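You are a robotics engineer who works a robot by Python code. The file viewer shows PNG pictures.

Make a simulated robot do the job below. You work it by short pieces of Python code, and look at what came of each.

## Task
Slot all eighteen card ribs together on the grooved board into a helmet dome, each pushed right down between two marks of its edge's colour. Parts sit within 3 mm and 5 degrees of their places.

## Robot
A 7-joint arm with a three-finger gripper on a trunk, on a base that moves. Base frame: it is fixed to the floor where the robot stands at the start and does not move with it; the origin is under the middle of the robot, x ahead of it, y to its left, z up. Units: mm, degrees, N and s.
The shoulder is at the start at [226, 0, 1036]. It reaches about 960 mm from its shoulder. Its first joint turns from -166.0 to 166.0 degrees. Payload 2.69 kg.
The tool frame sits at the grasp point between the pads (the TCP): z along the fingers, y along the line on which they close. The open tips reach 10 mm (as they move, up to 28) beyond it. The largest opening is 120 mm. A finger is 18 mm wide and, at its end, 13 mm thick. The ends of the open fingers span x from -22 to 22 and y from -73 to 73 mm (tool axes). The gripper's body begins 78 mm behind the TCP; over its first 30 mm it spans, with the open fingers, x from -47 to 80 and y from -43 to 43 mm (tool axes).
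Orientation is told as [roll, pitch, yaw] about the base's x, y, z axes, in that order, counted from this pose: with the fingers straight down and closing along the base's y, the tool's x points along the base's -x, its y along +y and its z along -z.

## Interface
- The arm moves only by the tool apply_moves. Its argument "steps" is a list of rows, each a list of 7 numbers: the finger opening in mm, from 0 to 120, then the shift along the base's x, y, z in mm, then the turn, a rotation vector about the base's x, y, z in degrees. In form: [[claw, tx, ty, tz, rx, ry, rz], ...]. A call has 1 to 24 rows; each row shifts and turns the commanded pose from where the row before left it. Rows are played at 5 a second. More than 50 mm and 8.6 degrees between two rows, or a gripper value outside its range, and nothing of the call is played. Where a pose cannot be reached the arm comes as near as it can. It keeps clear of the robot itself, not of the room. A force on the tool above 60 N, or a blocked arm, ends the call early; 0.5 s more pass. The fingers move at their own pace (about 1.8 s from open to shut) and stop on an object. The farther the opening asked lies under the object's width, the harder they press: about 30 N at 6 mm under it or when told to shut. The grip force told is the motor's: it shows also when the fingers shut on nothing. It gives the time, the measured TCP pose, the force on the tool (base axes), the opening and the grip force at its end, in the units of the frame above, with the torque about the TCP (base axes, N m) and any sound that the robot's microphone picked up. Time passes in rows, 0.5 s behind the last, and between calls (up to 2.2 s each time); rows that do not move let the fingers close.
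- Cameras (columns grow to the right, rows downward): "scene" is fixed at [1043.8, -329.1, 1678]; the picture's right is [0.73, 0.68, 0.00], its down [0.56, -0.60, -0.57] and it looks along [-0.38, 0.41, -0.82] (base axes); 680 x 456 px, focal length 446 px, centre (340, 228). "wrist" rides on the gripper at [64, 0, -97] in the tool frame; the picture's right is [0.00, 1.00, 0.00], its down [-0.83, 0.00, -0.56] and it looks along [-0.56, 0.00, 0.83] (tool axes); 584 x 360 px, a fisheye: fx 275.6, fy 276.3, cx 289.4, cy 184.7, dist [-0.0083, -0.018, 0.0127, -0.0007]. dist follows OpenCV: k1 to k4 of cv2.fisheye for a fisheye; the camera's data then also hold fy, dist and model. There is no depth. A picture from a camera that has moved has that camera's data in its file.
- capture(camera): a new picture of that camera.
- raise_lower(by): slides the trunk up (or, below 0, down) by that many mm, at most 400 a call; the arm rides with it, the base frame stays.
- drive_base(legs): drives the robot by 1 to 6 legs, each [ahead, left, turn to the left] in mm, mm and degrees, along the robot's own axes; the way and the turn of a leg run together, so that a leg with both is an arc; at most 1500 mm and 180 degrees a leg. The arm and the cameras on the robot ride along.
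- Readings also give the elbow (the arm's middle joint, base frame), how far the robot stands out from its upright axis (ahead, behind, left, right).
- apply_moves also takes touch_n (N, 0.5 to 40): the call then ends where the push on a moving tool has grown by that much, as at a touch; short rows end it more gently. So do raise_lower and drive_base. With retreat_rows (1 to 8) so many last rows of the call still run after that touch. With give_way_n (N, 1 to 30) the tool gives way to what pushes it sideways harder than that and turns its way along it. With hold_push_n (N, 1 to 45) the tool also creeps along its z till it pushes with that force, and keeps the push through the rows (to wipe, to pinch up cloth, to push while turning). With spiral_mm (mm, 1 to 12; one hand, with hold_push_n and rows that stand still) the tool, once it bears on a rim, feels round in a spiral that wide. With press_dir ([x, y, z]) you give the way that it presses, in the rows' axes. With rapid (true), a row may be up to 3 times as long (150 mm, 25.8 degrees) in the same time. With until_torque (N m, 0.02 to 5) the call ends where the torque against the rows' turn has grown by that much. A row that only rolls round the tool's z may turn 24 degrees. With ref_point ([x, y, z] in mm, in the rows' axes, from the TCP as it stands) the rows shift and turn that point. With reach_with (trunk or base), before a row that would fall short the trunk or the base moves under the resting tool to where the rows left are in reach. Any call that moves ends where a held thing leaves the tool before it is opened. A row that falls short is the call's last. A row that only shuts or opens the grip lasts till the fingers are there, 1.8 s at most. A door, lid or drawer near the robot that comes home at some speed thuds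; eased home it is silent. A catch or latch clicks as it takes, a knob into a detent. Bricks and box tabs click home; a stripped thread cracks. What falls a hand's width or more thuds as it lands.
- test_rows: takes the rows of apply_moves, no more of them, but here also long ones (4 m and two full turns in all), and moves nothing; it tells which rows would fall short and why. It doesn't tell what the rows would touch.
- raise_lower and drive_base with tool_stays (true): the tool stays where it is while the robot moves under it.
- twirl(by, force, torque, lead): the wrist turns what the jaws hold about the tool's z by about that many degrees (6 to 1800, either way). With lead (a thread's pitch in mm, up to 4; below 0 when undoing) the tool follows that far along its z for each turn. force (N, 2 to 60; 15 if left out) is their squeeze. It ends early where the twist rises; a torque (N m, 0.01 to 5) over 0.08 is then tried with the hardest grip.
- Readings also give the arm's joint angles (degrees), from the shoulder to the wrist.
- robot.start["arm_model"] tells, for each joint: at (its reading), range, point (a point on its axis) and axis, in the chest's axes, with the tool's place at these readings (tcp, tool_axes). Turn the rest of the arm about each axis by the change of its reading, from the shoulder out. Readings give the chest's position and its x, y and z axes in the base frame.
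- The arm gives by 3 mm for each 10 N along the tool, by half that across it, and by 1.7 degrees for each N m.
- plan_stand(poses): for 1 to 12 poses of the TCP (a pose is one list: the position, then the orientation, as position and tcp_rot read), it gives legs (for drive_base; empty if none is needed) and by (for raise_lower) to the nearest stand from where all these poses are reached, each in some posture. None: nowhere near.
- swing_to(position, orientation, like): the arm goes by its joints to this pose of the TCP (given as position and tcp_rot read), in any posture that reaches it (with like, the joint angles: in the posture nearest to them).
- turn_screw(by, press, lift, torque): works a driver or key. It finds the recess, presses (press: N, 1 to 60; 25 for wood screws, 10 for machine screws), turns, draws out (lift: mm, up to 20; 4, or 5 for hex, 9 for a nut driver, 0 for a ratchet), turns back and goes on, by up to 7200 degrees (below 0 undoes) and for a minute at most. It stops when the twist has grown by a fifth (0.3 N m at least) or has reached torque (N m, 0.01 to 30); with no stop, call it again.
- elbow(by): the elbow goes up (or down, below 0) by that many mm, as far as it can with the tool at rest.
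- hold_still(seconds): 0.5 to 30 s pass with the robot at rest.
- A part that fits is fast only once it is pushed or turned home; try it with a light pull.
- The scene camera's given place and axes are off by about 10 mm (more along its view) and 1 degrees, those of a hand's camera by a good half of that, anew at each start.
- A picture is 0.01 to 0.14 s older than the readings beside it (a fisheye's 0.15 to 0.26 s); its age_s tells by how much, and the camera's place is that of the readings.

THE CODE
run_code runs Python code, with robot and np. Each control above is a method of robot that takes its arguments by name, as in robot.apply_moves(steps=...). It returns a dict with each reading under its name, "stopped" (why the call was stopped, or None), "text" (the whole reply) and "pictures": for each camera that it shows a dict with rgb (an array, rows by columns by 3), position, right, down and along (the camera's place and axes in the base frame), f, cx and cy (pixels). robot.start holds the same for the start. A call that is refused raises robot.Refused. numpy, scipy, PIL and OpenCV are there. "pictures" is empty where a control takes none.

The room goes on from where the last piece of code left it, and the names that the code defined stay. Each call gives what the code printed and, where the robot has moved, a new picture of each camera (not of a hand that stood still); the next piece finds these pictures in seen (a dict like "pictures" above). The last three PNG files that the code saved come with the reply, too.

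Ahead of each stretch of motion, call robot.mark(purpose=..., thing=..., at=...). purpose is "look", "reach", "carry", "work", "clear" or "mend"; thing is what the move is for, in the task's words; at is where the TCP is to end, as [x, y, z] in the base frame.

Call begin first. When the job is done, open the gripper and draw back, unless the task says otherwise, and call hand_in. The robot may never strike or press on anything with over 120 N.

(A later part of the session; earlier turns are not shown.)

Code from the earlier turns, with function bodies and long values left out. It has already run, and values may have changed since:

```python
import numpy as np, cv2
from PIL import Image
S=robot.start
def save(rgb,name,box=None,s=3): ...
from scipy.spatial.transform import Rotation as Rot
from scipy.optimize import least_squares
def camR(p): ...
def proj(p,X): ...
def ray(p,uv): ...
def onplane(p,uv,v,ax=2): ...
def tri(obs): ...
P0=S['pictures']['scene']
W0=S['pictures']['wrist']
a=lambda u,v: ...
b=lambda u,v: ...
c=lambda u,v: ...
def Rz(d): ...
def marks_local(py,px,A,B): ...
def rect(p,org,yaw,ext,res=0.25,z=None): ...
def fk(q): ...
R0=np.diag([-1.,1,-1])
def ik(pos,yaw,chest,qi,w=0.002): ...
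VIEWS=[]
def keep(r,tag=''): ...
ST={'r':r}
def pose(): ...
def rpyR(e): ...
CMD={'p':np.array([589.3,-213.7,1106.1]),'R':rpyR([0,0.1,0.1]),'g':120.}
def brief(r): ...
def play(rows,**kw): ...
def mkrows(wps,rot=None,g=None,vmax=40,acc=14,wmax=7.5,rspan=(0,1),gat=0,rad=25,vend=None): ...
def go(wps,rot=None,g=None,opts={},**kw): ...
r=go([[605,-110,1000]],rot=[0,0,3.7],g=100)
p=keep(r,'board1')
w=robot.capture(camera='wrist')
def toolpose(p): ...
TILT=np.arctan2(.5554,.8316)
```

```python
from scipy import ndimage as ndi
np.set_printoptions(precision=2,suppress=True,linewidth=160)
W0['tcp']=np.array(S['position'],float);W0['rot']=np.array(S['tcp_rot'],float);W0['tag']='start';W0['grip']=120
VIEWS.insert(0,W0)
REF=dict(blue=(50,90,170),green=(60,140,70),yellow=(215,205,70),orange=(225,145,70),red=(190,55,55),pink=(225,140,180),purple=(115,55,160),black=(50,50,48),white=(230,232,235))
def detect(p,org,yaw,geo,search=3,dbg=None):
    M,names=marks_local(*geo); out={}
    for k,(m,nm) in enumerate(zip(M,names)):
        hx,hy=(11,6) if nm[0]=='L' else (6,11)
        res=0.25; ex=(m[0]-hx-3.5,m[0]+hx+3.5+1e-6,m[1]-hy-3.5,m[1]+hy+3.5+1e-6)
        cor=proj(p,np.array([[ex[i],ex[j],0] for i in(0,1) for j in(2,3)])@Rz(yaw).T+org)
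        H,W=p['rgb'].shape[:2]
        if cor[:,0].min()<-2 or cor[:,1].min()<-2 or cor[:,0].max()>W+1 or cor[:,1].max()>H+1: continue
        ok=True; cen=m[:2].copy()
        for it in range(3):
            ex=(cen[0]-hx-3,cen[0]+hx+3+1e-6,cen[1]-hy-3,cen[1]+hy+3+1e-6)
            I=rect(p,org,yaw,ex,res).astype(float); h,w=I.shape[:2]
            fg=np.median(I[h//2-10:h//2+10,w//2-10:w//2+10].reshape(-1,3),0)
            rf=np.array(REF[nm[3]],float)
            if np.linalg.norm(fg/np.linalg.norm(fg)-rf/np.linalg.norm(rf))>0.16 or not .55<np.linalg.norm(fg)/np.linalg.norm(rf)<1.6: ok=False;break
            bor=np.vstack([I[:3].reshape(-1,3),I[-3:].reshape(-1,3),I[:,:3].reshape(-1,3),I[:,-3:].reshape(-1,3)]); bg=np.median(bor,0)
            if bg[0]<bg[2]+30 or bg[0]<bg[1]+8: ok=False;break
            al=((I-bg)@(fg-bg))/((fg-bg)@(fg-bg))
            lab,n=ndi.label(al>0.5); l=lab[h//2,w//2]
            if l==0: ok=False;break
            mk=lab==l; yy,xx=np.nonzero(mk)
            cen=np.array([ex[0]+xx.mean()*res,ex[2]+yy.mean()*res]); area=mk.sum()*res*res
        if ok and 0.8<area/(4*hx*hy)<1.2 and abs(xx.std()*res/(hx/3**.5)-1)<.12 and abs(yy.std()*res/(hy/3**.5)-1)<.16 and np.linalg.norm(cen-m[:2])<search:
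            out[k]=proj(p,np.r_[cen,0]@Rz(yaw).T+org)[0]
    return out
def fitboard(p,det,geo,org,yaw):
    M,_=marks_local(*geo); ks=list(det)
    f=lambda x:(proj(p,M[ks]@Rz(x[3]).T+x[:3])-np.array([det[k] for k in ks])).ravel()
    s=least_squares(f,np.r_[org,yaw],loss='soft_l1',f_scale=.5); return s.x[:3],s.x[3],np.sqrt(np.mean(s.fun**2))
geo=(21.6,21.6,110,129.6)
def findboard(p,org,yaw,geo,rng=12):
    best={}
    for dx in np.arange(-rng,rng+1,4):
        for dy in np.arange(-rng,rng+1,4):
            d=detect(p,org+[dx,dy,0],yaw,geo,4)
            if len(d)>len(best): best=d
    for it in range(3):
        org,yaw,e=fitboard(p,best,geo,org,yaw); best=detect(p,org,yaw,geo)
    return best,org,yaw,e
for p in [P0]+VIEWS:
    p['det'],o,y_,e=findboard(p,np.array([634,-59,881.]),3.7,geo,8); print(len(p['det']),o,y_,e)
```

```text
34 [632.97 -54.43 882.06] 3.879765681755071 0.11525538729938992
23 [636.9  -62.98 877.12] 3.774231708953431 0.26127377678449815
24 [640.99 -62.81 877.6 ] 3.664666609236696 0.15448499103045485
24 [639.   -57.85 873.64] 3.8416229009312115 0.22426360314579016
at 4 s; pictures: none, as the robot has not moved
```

```python
s_,c_=np.sin(TILT),np.cos(TILT)
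RTC=np.array([[0,1,0],[-c_,0,-s_],[-s_,0,c_]]).T; PTC=np.array([64,0,-97.])
def rv(v): return Rot.from_rotvec(np.radians(v)).as_matrix()
def lg(R): return np.degrees(Rot.from_matrix(R).as_rotvec())
def mkcam(p,t,Rt,mount):
    Rc=Rt@rv(mount[3:6])@RTC; q=dict(p); q['position']=t+Rt@(PTC+mount[:3]); q['right'],q['down'],q['along']=Rc.T; q['t']=t;q['Rt']=Rt
    return q
def bundle(views,x0=None,sp=.35,sr=.1,verbose=True):
    n=len(views)
    def unpack(x): return x[:4],x[4:8],x[8:14],x[14:20],x[20:26],x[26:].reshape(n,6)
    def cams(x):
        bd,geo,mt,gv,scn,d=unpack(x); out=[]
        for p,di in zip(views,d):
            out.append(mkcam(p,p['tcp']+di[:3],rv(di[3:])@rpyR(p['rot'])@R0,mt))
        q=dict(P0); q['position']=P0['position']+scn[:3]; q['right'],q['down'],q['along']=(rv(scn[3:])@camR(P0)).T
        return out,q
    tp=[toolpose(p) for p in views]
    def f(x):
        bd,geo,mt,gv,scn,d=unpack(x); M,names=marks_local(*geo); X=M@Rz(bd[3]).T+bd[:3]; cs,q=cams(x); res=[]
        for p,cq,di,(tg,Rg) in zip(views,cs,d,tp):
            ks=list(p.get('det',{}))
            if ks: res.append(((proj(cq,X[ks])-np.array([p['det'][k] for k in ks]))/0.2).ravel())
            res+= [di[:3]/sp,di[3:]/sr,(cq['Rt'].T@(tg-cq['t'])-gv[:3])/sp,(lg(cq['Rt'].T@Rg)-gv[3:])/sr]
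        ks=list(P0['det']); res.append(((proj(q,X[ks])-np.array([P0['det'][k] for k in ks]))/0.15).ravel())
        res+=[mt[:3]/3,mt[3:]/1,gv[:3]/3,gv[3:]/1,scn[:3]/10,scn[3:]/1]
        return np.concatenate(res)
    x0=np.r_[637,-60,877,3.7,21.6,21.6,110,129.6,np.zeros(18+6*n)]
    s=least_squares(f,x0,loss='soft_l1',f_scale=2); cov=np.linalg.inv(s.jac.T@s.jac); sd=np.sqrt(np.diag(cov))
    bd,geo,mt,gv,scn,d=unpack(s.x); cs,q=cams(s.x)
    if verbose:
        print('board',bd,sd[:4],'\ngeo',geo,sd[4:8],'\nmount',mt,sd[8:14],'\ngiven',gv,'\nscene',scn,'rms',np.sqrt(np.mean(s.fun**2)));print(d)
    return dict(bd=bd,geo=geo,mt=mt,gv=gv,cams=cs,scene=q)
B=bundle(VIEWS)
```

```text
board [636.2  -56.58 865.76   4.73] [4.   3.25 3.1  0.18] 
geo [ 22.29  22.26 113.21 133.77] [0.05 0.06 0.26 0.3 ] 
mount [ 4.83 -2.79  1.33  0.07  0.05 -1.16] [3.97 3.14 3.01 0.08 0.1  0.18] 
given [ 0.03 -1.15  0.27  0.03 -0.07 -0.2 ] 
scene [17.11 -3.95 11.13 -0.06 -0.23  0.83] rms 0.937413972320157
[[-0.25 -0.25 -0.07 -0.04 -0.1   0.01]
 [-0.25  1.4   0.1   0.13 -0.08  0.04]
 [ 0.57 -0.52 -0.05 -0.08  0.22 -0.04]]
at 4 s; pictures: none, as the robot has not moved
```

```python
robot.mark(purpose="reach",thing="blue rib",at=[880,-135,1030])
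r=go([[720,-115,1025]],g=90)
p=keep(r,'mid1'); save(p['rgb'],'a.png',None,2.5)
r=go([[880,-135,1030]],g=70)
p=keep(r,'mid2'); save(p['rgb'],'b.png',None,2.5)
```

```text
t 5.3 pos [718.7, -114.0, 1025.2] rot [-0.1, -0.3, 3.4] F [-0.2, -0.5, 0.1] T [0.0, 0.0, 0.03] w 90.0 gf 0.0 STOP: None
    joint angles: [82.5, 112.8, -66.9, 115.7, -59.4, 99.0, -143.1] | joints allow a turn about the tool's z of: [0.0, -30.0] | cmd [ 720. -115. 1025.]
t 7.0 pos [879.2, -135.2, 1029.4] rot [-0.1, -0.2, 3.4] F [-0.1, 0.0, 0.1] T [0.02, -0.01, -0.01] w 69.7 gf 0.0 STOP: None
    joint angles: [59.5, 112.5, -80.1, 82.8, -68.5, 101.8, -155.9] | joints allow a turn about the tool's z of: [330.0, -20.0] | cmd [ 880. -135. 1030.]
at 7 s; pictures: scene, wrist, a.png, b.png
```

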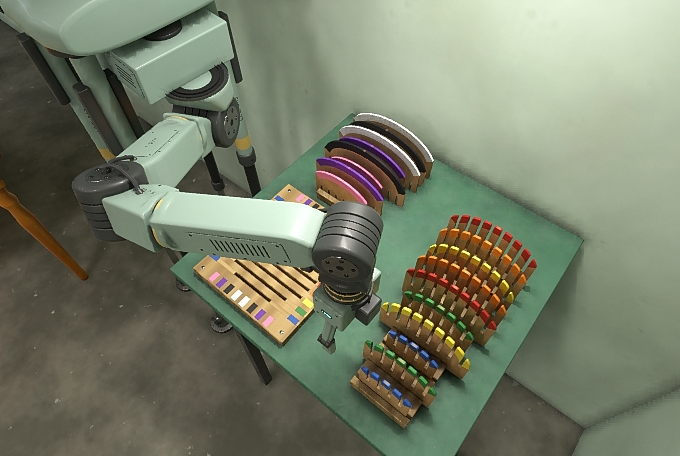

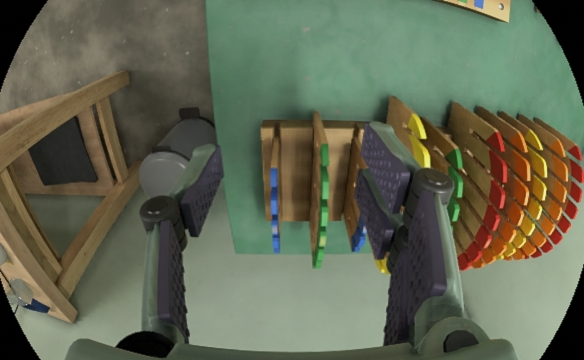

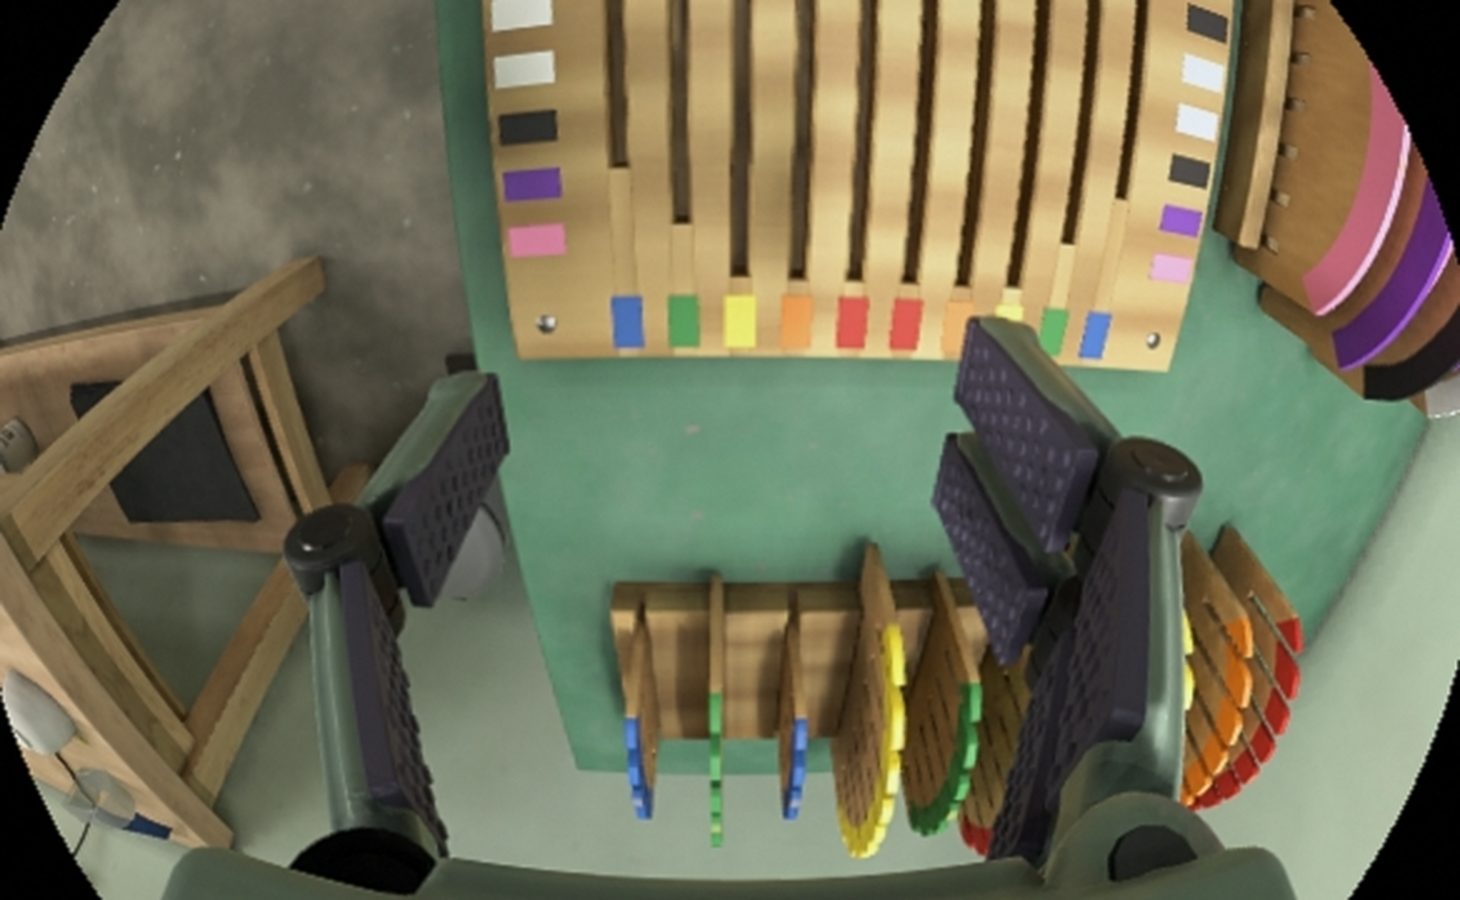

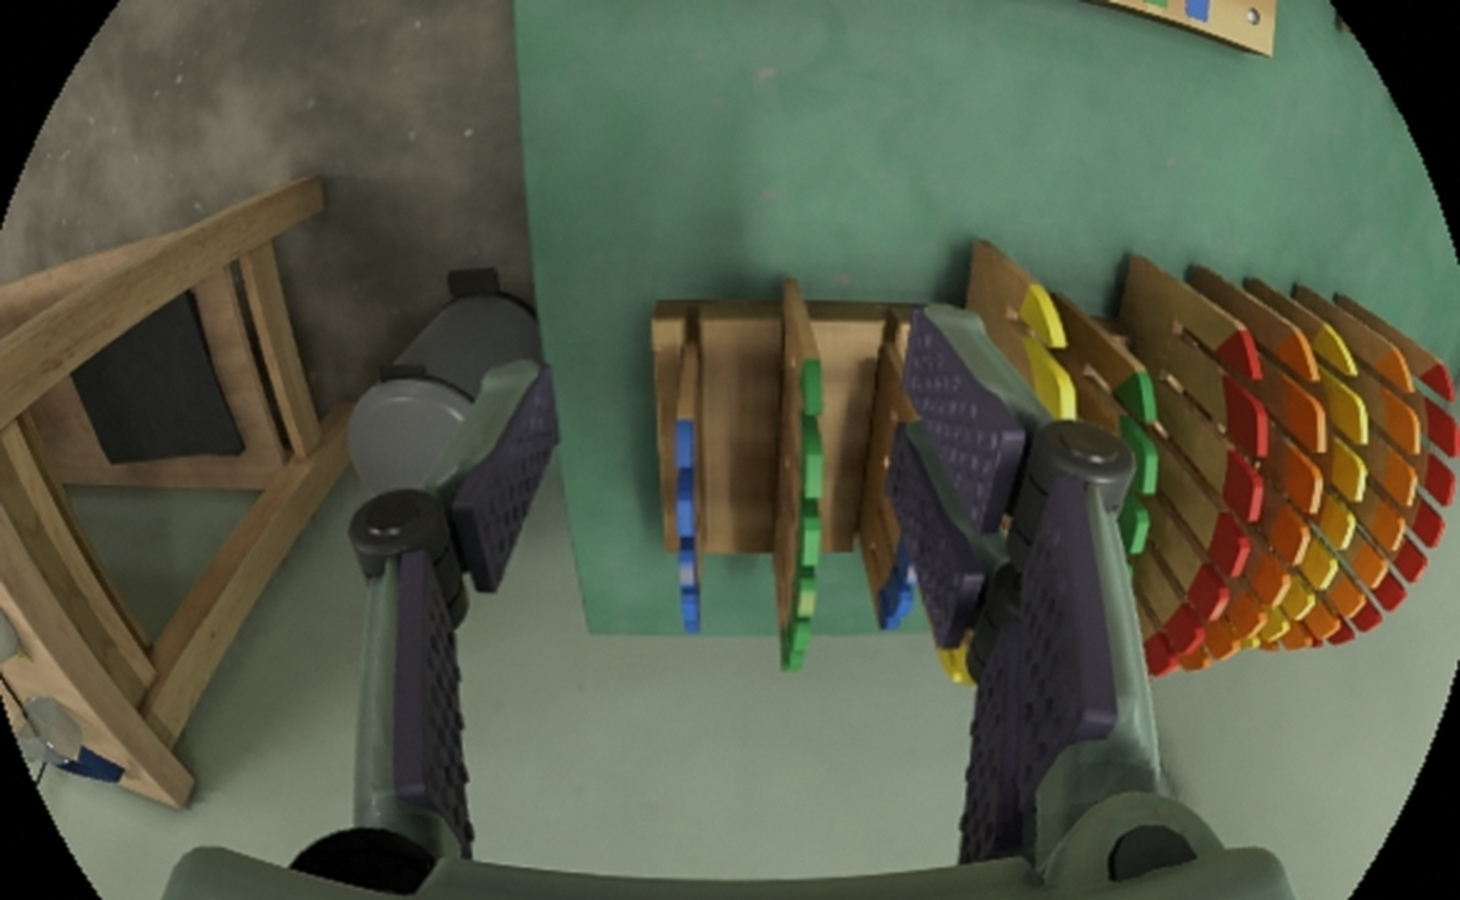

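```python
p=VIEWS[3]; p['det'],o,y_,e=findboard(p,np.array([639,-58,874.]),3.8,geo,4); print(len(p['det']),o,y_,e)
p=VIEWS[4]; p['det']={}
B=bundle(VIEWS)
ims=[]
for p in (VIEWS[1],VIEWS[2],VIEWS[4]):
    im=Image.fromarray(p['rgb'])
    g=p['grip']; dx=int((120-g)*1.07)
    l=im.crop((130+dx,130,190+dx,210)).resize((600,800),Image.BICUBIC); rr=im.crop((395-dx,115,455-dx,210+10)).resize((600,1050),Image.BICUBIC)
    cv=Image.new('RGB',(1200,1050)); cv.paste(l,(0,0)); cv.paste(rr,(600,0)); cv=cv.point(lambda v:min(255,int(255*(v/255)**.6))); ims.append(cv); print(g,dx)
for im,n in zip(ims,'abc'): im.save(n+'.png')
```

```text
16 [640.65 -59.27 875.57] 3.6992027108608556 0.24742962457577566
board [636.92 -62.12 868.57   4.12] [3.5  3.72 3.07 0.12] 
geo [ 22.1   22.06 112.19 132.56] [0.04 0.04 0.21 0.25] 
mount [ 3.65 -4.52  1.32  0.07  0.1  -0.6 ] [3.5  3.73 2.99 0.07 0.08 0.13] 
given [-0.12 -0.61  0.41 -0.02 -0.   -0.24] 
scene [ 11.13 -11.3    6.59  -0.07  -0.23   0.22] rms 1.0816348010598589
[[-0.17 -0.32 -0.08 -0.01 -0.14 -0.02]
 [-0.77  0.44  0.15  0.06 -0.03  0.02]
 [ 0.41 -2.71  0.7  -0.11  0.18 -0.09]
 [ 0.28  0.53 -1.32  0.06 -0.02  0.07]
 [ 0.04  0.16  0.04 -0.01  0.02  0.03]]
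120.0 0
99.9 21
69.7 53
at 7 s; pictures: a.png, b.png, c.png
```

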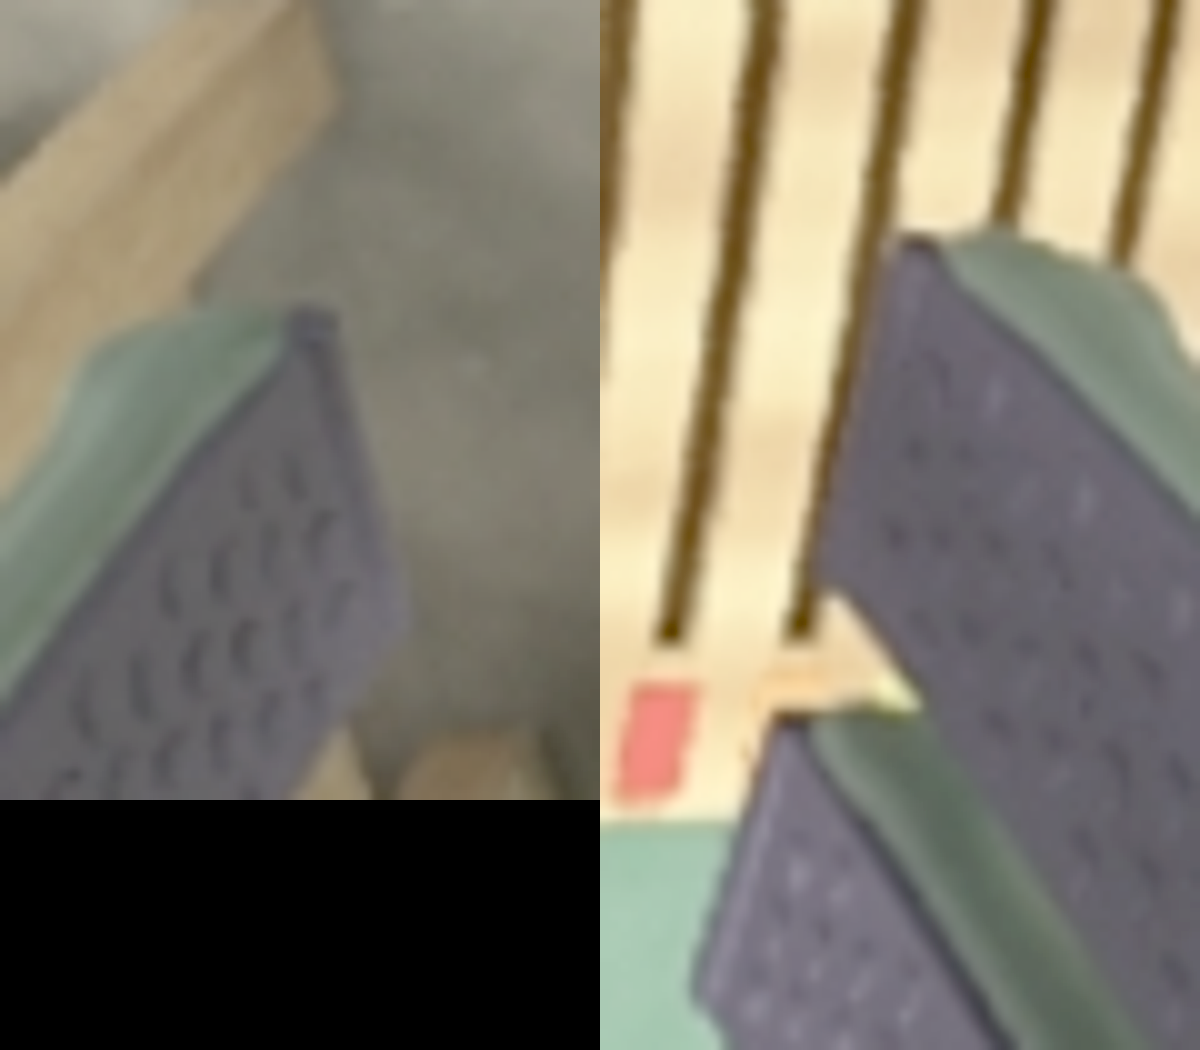

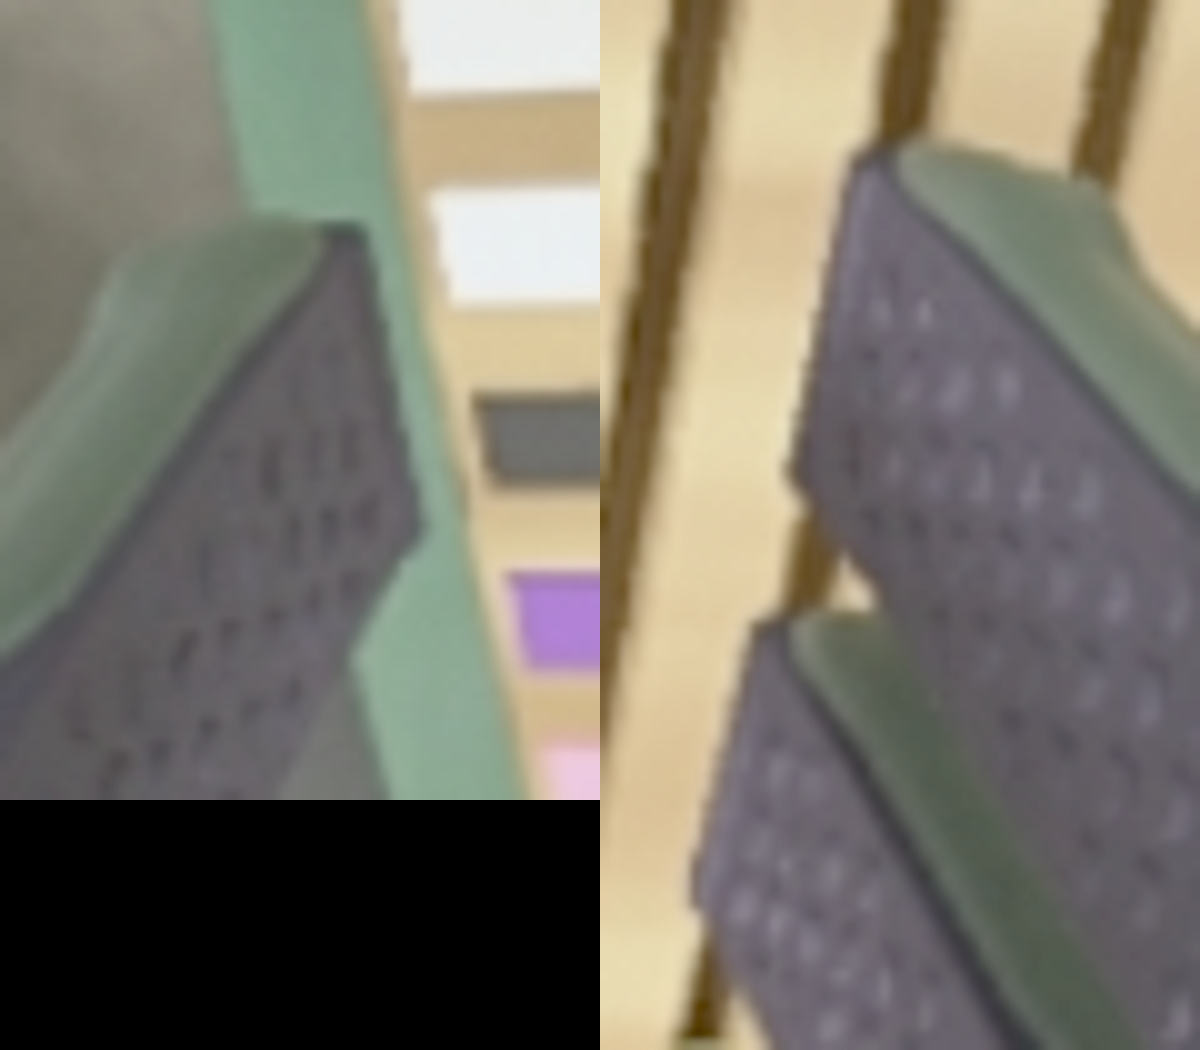

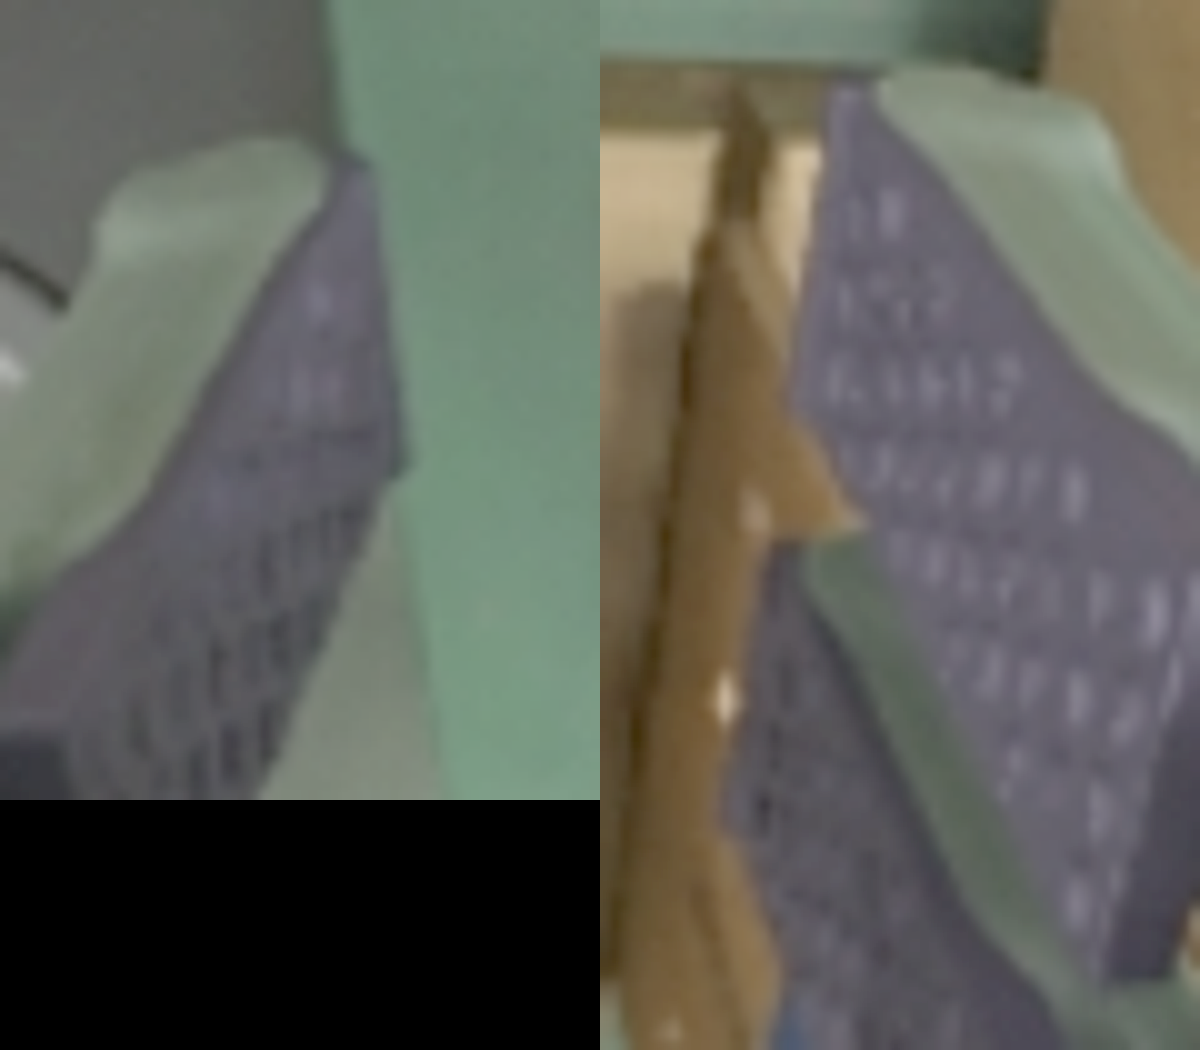

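```python
def shift(A,Bm,box):
    g=lambda I:cv2.cvtColor(np.asarray(I),cv2.COLOR_RGB2GRAY).astype(np.float32)[box[1]:box[3],box[0]:box[2]]
    return cv2.phaseCorrelate(g(A),g(Bm),cv2.createHanningWindow((box[2]-box[0],box[3]-box[1]),cv2.CV_32F))
w1=robot.capture(camera='wrist')['pictures']['wrist']
r=robot.hold_still(seconds=0.6); ST['r']=r; brief(r)
w2=robot.capture(camera='wrist')['pictures']['wrist']
for q in (VIEWS[4],w1,w2): print(q['position'],q['age_s'],shift(VIEWS[4]['rgb'],q['rgb'],(240,100,350,280)),np.abs(VIEWS[4]['rgb'].astype(float)-q['rgb']).mean())
```

```text
t 7.6 pos [879.2, -135.1, 1029.6] rot [-0.1, -0.3, 3.4] F [-0.1, 0.9, -0.1] T [-0.02, 0.06, 0.0] w 69.7 gf 0.1 STOP: None
    mean force: [0.22, -0.02, 0.17] | joint angles: [59.6, 112.5, -80.0, 82.9, -68.5, 101.8, -155.9] | cmd [ 880. -135. 1030.]
[ 815.3 -139.5 1125.9] 0.215 ((-7.105427357601002e-15, 0.0), 0.9999999998667735) 0.0
[ 815.3 -139.5 1125.9] 0.215 ((0.004783699650552364, 0.014247430105200465), 0.9658245143183956) 14.680850456621005
[ 815.  -139.3 1125.9] 0.217 ((0.039851594418529146, -0.5411499094720682), 0.9500215346724898) 19.243336187214613
at 8 s; pictures: scene, wrist
```

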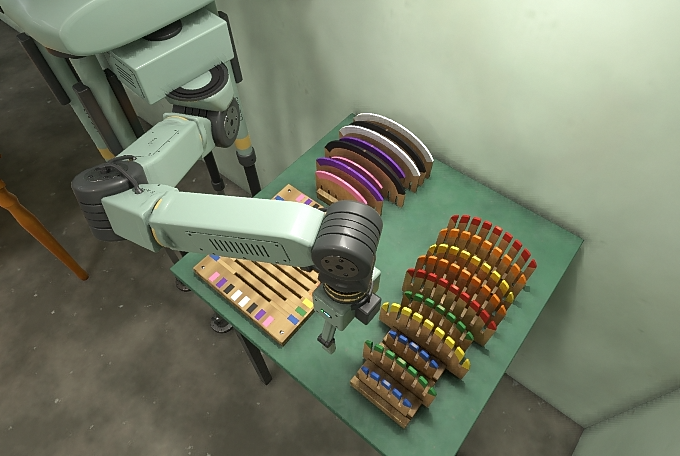

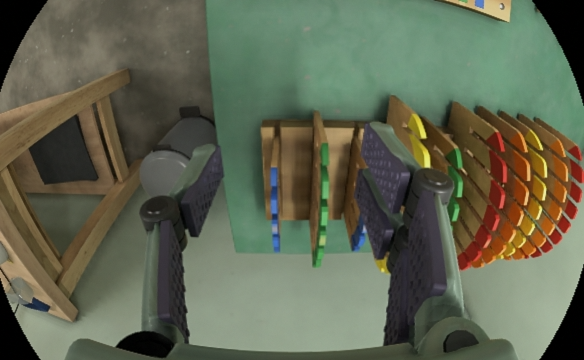

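```python
def grab(tag='',n=3,store=True):
    r=ST['r']; ps=[robot.capture(camera='wrist')['pictures']['wrist'] for _ in range(n)]
    p=dict(ps[0]); ims=[q['rgb'].astype(float) for q in ps]; m=np.mean([i.mean((0,1)) for i in ims],0)
    p['rgb']=np.clip(np.mean(ims,0),0,255).round().astype(np.uint8)
    p['tag']=tag; p['tcp']=np.array(r['position'],float); p['rot']=np.array(r['tcp_rot'],float); p['grip']=r['gripper_width']; p['cmd']=CMD['p'].copy(); p['det']={}; p['settled']=True
    if store: VIEWS.append(p)
    return p
VIEWS.pop(); p=grab('mid2',4)
FT=[(120.,(130,130),[(333,305),(412,625)],(395,115),[(893,233),(818,585),(775,713),(692,995)]),
(99.9,(151,130),[(362,224),(424,535)],(374,115),[(853,153),(788,480),(755,622),(692,905)]),
(69.7,(183,130),[(372,160),(410,468)],(342,115),[(830,80),(788,412),(765,542),(720,830)])]
def fres(x,rot):
    cq=mkcam(W0,np.zeros(3),np.eye(3),np.r_[x[:3],rot]); res=[]
    for (g,lo,lp,ro,rp),z in zip(FT,x[3:6]):
        h=g/2+x[6]; hw=x[7]; c0=x[8]
        X=[[hw,-h,z],[-hw,-h,z],[c0+hw,h,z],[c0-hw,h,z],[-c0+hw,h,z],[-c0-hw,h,z]]
        uv=[np.array(lo)+np.array(q)/10-.5 for q in lp]+[np.array(ro)+(np.array(q)-[600,0])/10-.5 for q in rp]
        res.append((proj(cq,X)-uv).ravel()/.4)
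    return np.r_[np.concatenate(res),(x[3]-10)/.5,x[6]/1,(x[7]-9)/.3,(x[8]-13)/.5]
s=least_squares(fres,[0,0,0,10,15,20,0,9,13],args=(B['mt'][3:],)); print(s.x,np.sqrt(np.diag(np.linalg.inv(s.jac.T@s.jac))),np.sqrt(np.mean(s.fun**2)))
s2=least_squares(lambda x:np.r_[fres(x[:9],x[9:]),(x[9:]-B['mt'][3:])/1],[0,0,0,10,15,20,0,9,13,0,0,0]); print(s2.x,np.sqrt(np.diag(np.linalg.inv(s2.jac.T@s2.jac))),np.sqrt(np.mean(s2.fun**2)))
```

```text
[ 2.16 -1.13  1.55 10.   18.09 24.94  0.14  9.   12.89] [0.36 0.05 0.73 0.5  0.54 0.57 0.26 0.07 0.09] 0.7348000123464189
[ 1.69  0.19  0.94 10.   18.16 25.11  0.27  8.99 12.86  0.52  0.43 -0.36] [0.84 1.07 1.05 0.5  0.55 0.63 0.3  0.07 0.1  0.36 0.47 0.2 ] 0.6465025266651349
at 8 s; pictures: none, as the robot has not moved
```

```python
def bundle(views,sp=.5,sr=.1,verbose=True,extra=None):
    n=len(views)
    def unpack(x): return x[:4],x[4:8],x[8:14],x[14:20],x[20:26],x[32:].reshape(n,6)
    def cams(x):
        bd,geo,mt,gv,scn,d=unpack(x); out=[]
        for p,di in zip(views,d):
            out.append(mkcam(p,p['tcp']+di[:3],rv(di[3:])@rpyR(p['rot'])@R0,mt))
        q=dict(P0); q['position']=P0['position']+scn[:3]; q['right'],q['down'],q['along']=(rv(scn[3:])@camR(P0)).T
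        return out,q
    tp=[toolpose(p) for p in views]
    def f(x):
        bd,geo,mt,gv,scn,d=unpack(x); M,names=marks_local(*geo); X=M@Rz(bd[3]).T+bd[:3]; cs,q=cams(x); res=[]
        for p,cq,di,(tg,Rg) in zip(views,cs,d,tp):
            ks=list(p.get('det',{})); k=1 if p.get('settled') else 2
            if ks: res.append(((proj(cq,X[ks])-np.array([p['det'][k_] for k_ in ks]))/0.2).ravel())
            res+= [di[:3]/sp/k,di[3:]/sr/k,(cq['Rt'].T@(tg-cq['t'])-gv[:3])/sp/k,(lg(cq['Rt'].T@Rg)-gv[3:])/sr/k]
        ks=list(P0['det']); res.append(((proj(q,X[ks])-np.array([P0['det'][k] for k in ks]))/0.15).ravel())
        res+=[mt[:3]/3,mt[3:]/1,gv[:3]/3,gv[3:]/1,scn[:3]/10,scn[3:]/1,fres(np.r_[mt[:3],x[26:32]],mt[3:])]
        return np.concatenate(res)
    x0=np.r_[637,-60,870,3.9,22,22,112,132,np.zeros(18),10,18,25,0,9,13,np.zeros(6*n)]
    s=least_squares(f,x0,loss='soft_l1',f_scale=2); cov=np.linalg.inv(s.jac.T@s.jac); sd=np.sqrt(np.diag(cov))
    bd,geo,mt,gv,scn,d=unpack(s.x); cs,q=cams(s.x)
    if verbose:
        print('board',bd,sd[:4],'\ngeo',geo,sd[4:8],'\nmount',mt,sd[8:14],'\ngiven',gv,'\nscene',scn,'rms',np.sqrt(np.mean(s.fun**2)),s.x[26:32]);print(d)
    return dict(bd=bd,geo=geo,mt=mt,gv=gv,cams=cs,scene=q)
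B=bundle(VIEWS)
C=B['cams'];SC=B['scene']
save(C[4]['rgb'],'a.png',(240,90,400,280),6); save(C[3]['rgb'],'b.png',(230,200,400,350),6); save(P0['rgb'],'c.png',(340,320,450,435),9)
```

```text
board [638.42 -58.8  869.01   4.12] [0.78 0.7  1.36 0.11] 
geo [ 22.06  22.04 112.06 132.35] [0.08 0.08 0.39 0.46] 
mount [ 2.18 -0.98  1.53  0.12  0.09 -0.57] [0.42 0.29 0.76 0.09 0.11 0.08] 
given [-0.1  -0.45  0.48  0.02  0.04 -0.26] 
scene [12.43 -7.27  5.78 -0.09 -0.2   0.22] rms 0.8293957137312895 [ 9.98 18.02 24.88  0.14  8.99 12.89]
[[-0.34 -0.19 -0.47  0.06 -0.26 -0.02]
 [-1.39  0.77  0.18  0.09 -0.17  0.  ]
 [ 0.93 -2.88  1.11 -0.06  0.27 -0.07]
 [ 0.52  0.67 -1.07  0.04  0.    0.08]
 [-0.01  0.11  0.03 -0.    0.    0.03]]
at 8 s; pictures: a.png, b.png, c.png
```

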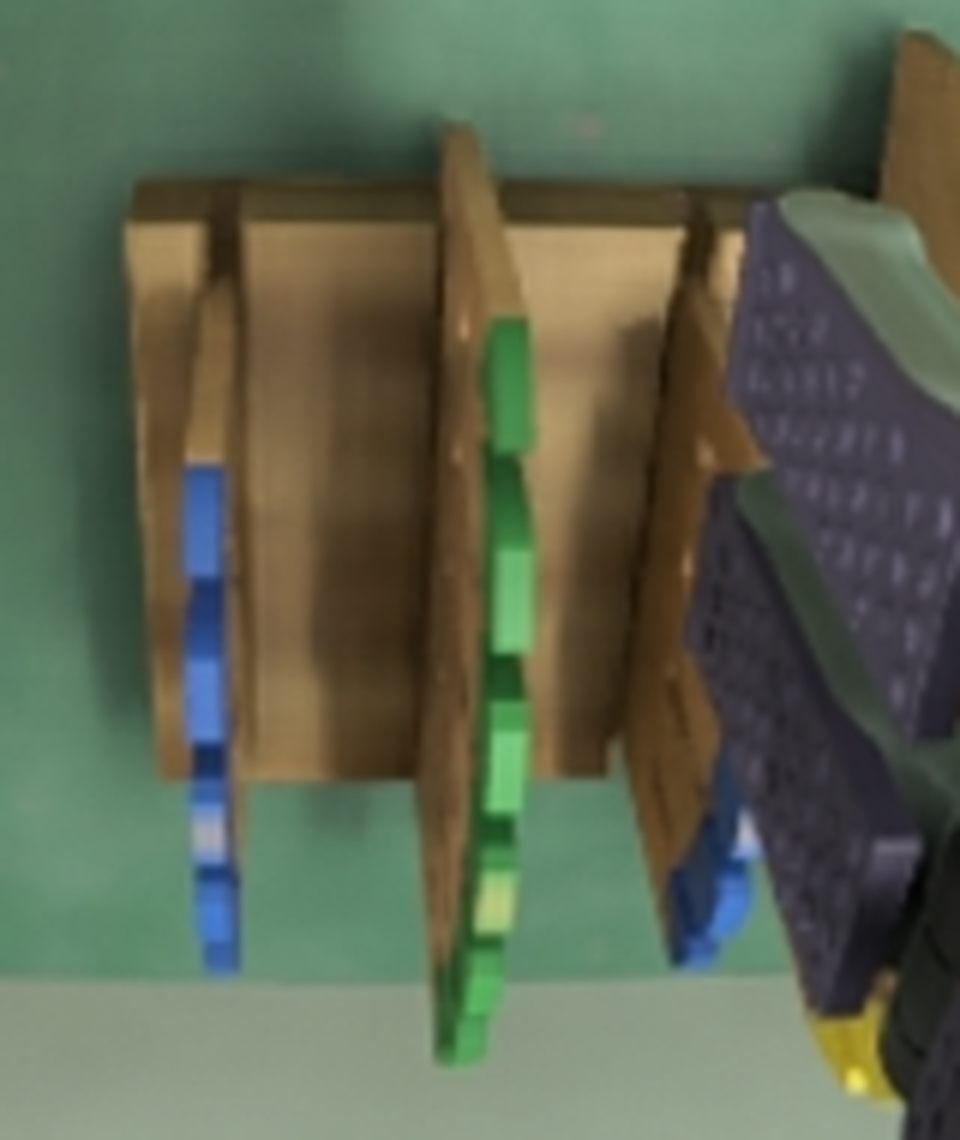

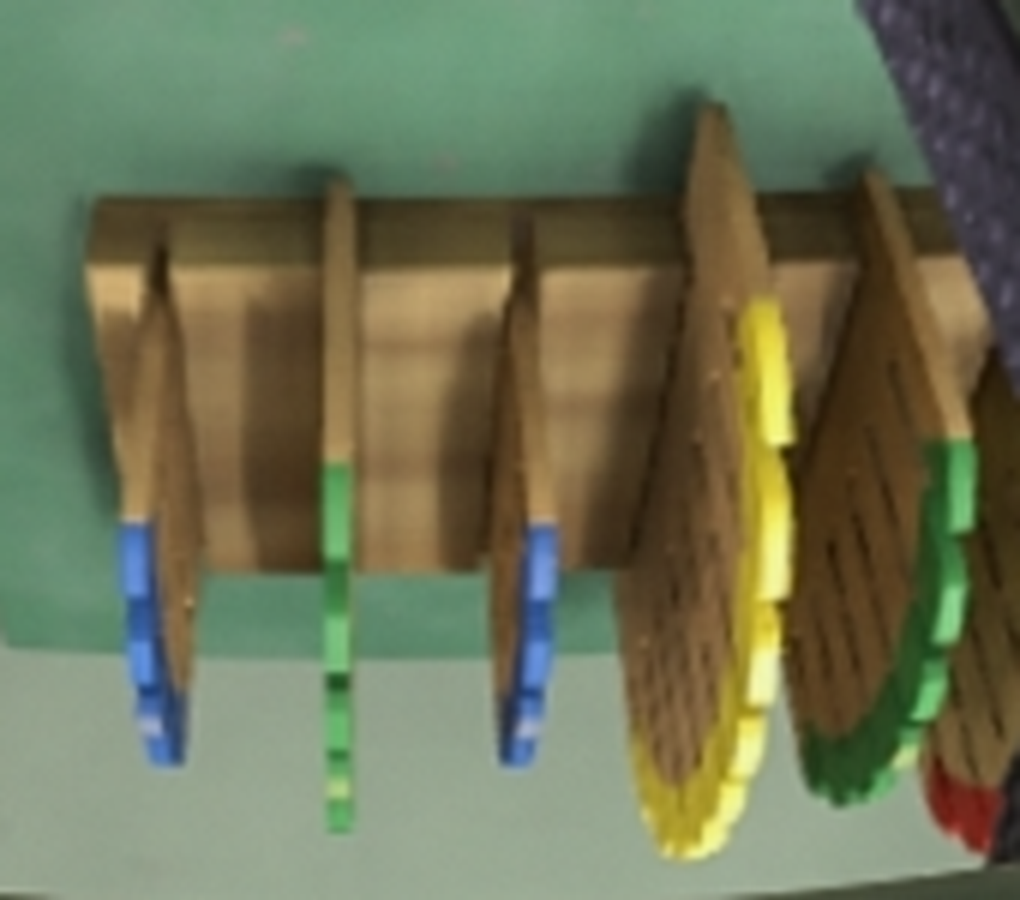

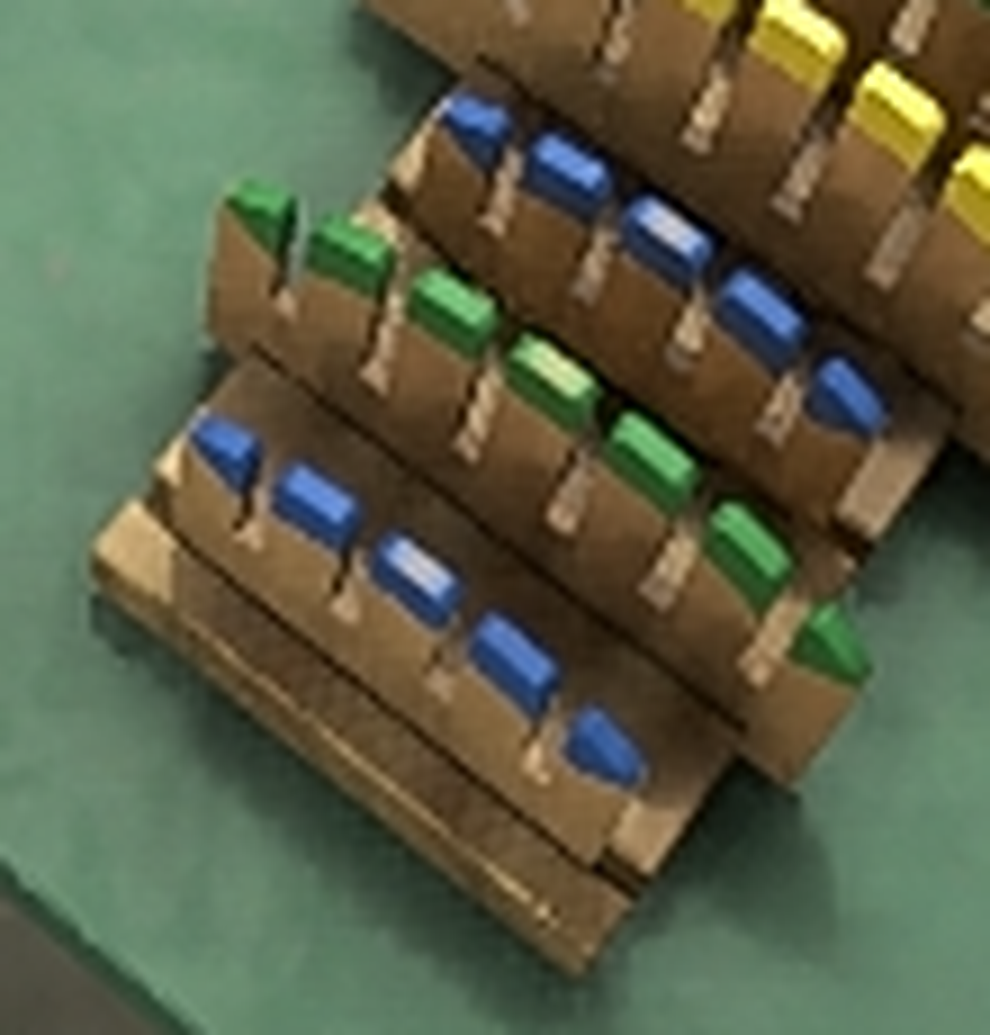

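```python
z4=lambda u,v:(C[4],np.array([240+u/6-.5,90+v/6-.5]))
z3=lambda u,v:(C[3],np.array([230+u/6-.5,200+v/6-.5]))
zs=lambda u,v:(SC,np.array([340+u/9-.5,320+v/9-.5]))
FE=dict(rack_nl=[z4(125,222),z3(86,264),zs(92,548)],rack_nl_bot=[z4(137,182),z3(98,200)],rack_fl=[z4(160,778),zs(583,960)],
b1sh=[z4(203,465),z3(136,522)],g1sh=[z4(509,319),z3(336,463)],g1bot=[z4(456,124),z3(340,178)],b1p=[z4(208,836),z3(150,724),zs(416,568)],g1p=[z4(494,908),z3(338,788),zs(555,369)],b2p=[z3(529,726),zs(668,228)],y1bot=[z4(918,32),z3(712,100)])
for k,o in FE.items():
    X,e=tri(o); print(k,X,np.round(e,2))
def rectv(p,org,yaw,ext,res=0.25,lean=0):
    xs=np.arange(ext[0],ext[1],res);zs_=np.arange(ext[3],ext[2],-res)
    X,Z=np.meshgrid(xs,zs_); L=np.c_[X.ravel(),np.tan(np.radians(lean))*Z.ravel(),Z.ravel()]
    uv=proj(p,L@Rz(yaw).T+org).astype(np.float32)
    return cv2.remap(np.asarray(p['rgb']).astype(np.uint8),uv[:,0].reshape(X.shape),uv[:,1].reshape(X.shape),cv2.INTER_CUBIC)
```

```text
rack_nl [ 916.66 -161.05  870.42] [1.39 0.64 0.32]
rack_nl_bot [ 917.4  -161.26  849.18] [1.04 0.81]
rack_fl [1035.54 -153.64  871.24] [0. 0.]
b1sh [ 926.91 -144.65  930.55] [1.33 0.92]
g1sh [ 901.57 -106.37  931.58] [1.05 0.73]
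g1bot [ 901.04 -106.79  854.01] [1.01 0.79]
b1p [ 975.35 -141.21  951.31] [1.18 0.66 0.13]
g1p [ 972.76 -101.26  965.67] [1.45 0.64 0.29]
b2p [969.62 -60.56 950.92] [0.1  0.08]
y1bot [874.52 -27.86 853.02] [0.32 0.26]
at 8 s; pictures: none, as the robot has not moved
```

```python
from PIL import ImageDraw
RACK=np.array([975.5,-141.5,853.5]); RY=3.7
def annot(I,ext,res,xt=(),zt=(),col=(0,255,255)):
    im=Image.fromarray(I); d=ImageDraw.Draw(im)
    for x in xt:
        u=(x-ext[0])/res; d.line([(u,0),(u,10)],fill=col); d.text((u+2,10),f'{x:g}',fill=col)
        for v in range(0,im.height,12): d.point((u,v),fill=col)
    for z in zt:
        v=(ext[3]-z)/res; d.text((2,v-10),f'{z:g}',fill=col)
        for u in range(0,im.width,12): d.point((u,v),fill=col)
    return np.array(im)
RL=['blue','green','blue','yellow','green','red','orange','yellow','orange','red']
ext=(-110,110,-5,150);res=0.4; T=[]
for k in range(10):
    o=RACK+Rz(RY)@[0,40*k-2.4,0]
    T.append(annot(rectv(SC,o,RY,ext,res),ext,res,np.arange(-77,78,22),range(0,150,20)))
Image.fromarray(np.vstack([np.hstack(T[0:2]),np.hstack(T[2:4]),np.hstack(T[4:6])])).save('a.png')
Image.fromarray(np.vstack([np.hstack(T[6:8]),np.hstack(T[8:10])])).save('b.png')
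T=[]
for k in (3,5,6,9):
    o=RACK+Rz(RY)@[0,40*k-2.4,0]
    T.append(annot(rectv(C[4],o,RY,ext,res),ext,res,np.arange(-77,78,22),range(0,150,20)))
Image.fromarray(np.vstack([np.hstack(T[0:2]),np.hstack(T[2:4])])).save('c.png')
```

```text
at 8 s; pictures: a.png, b.png, c.png
```

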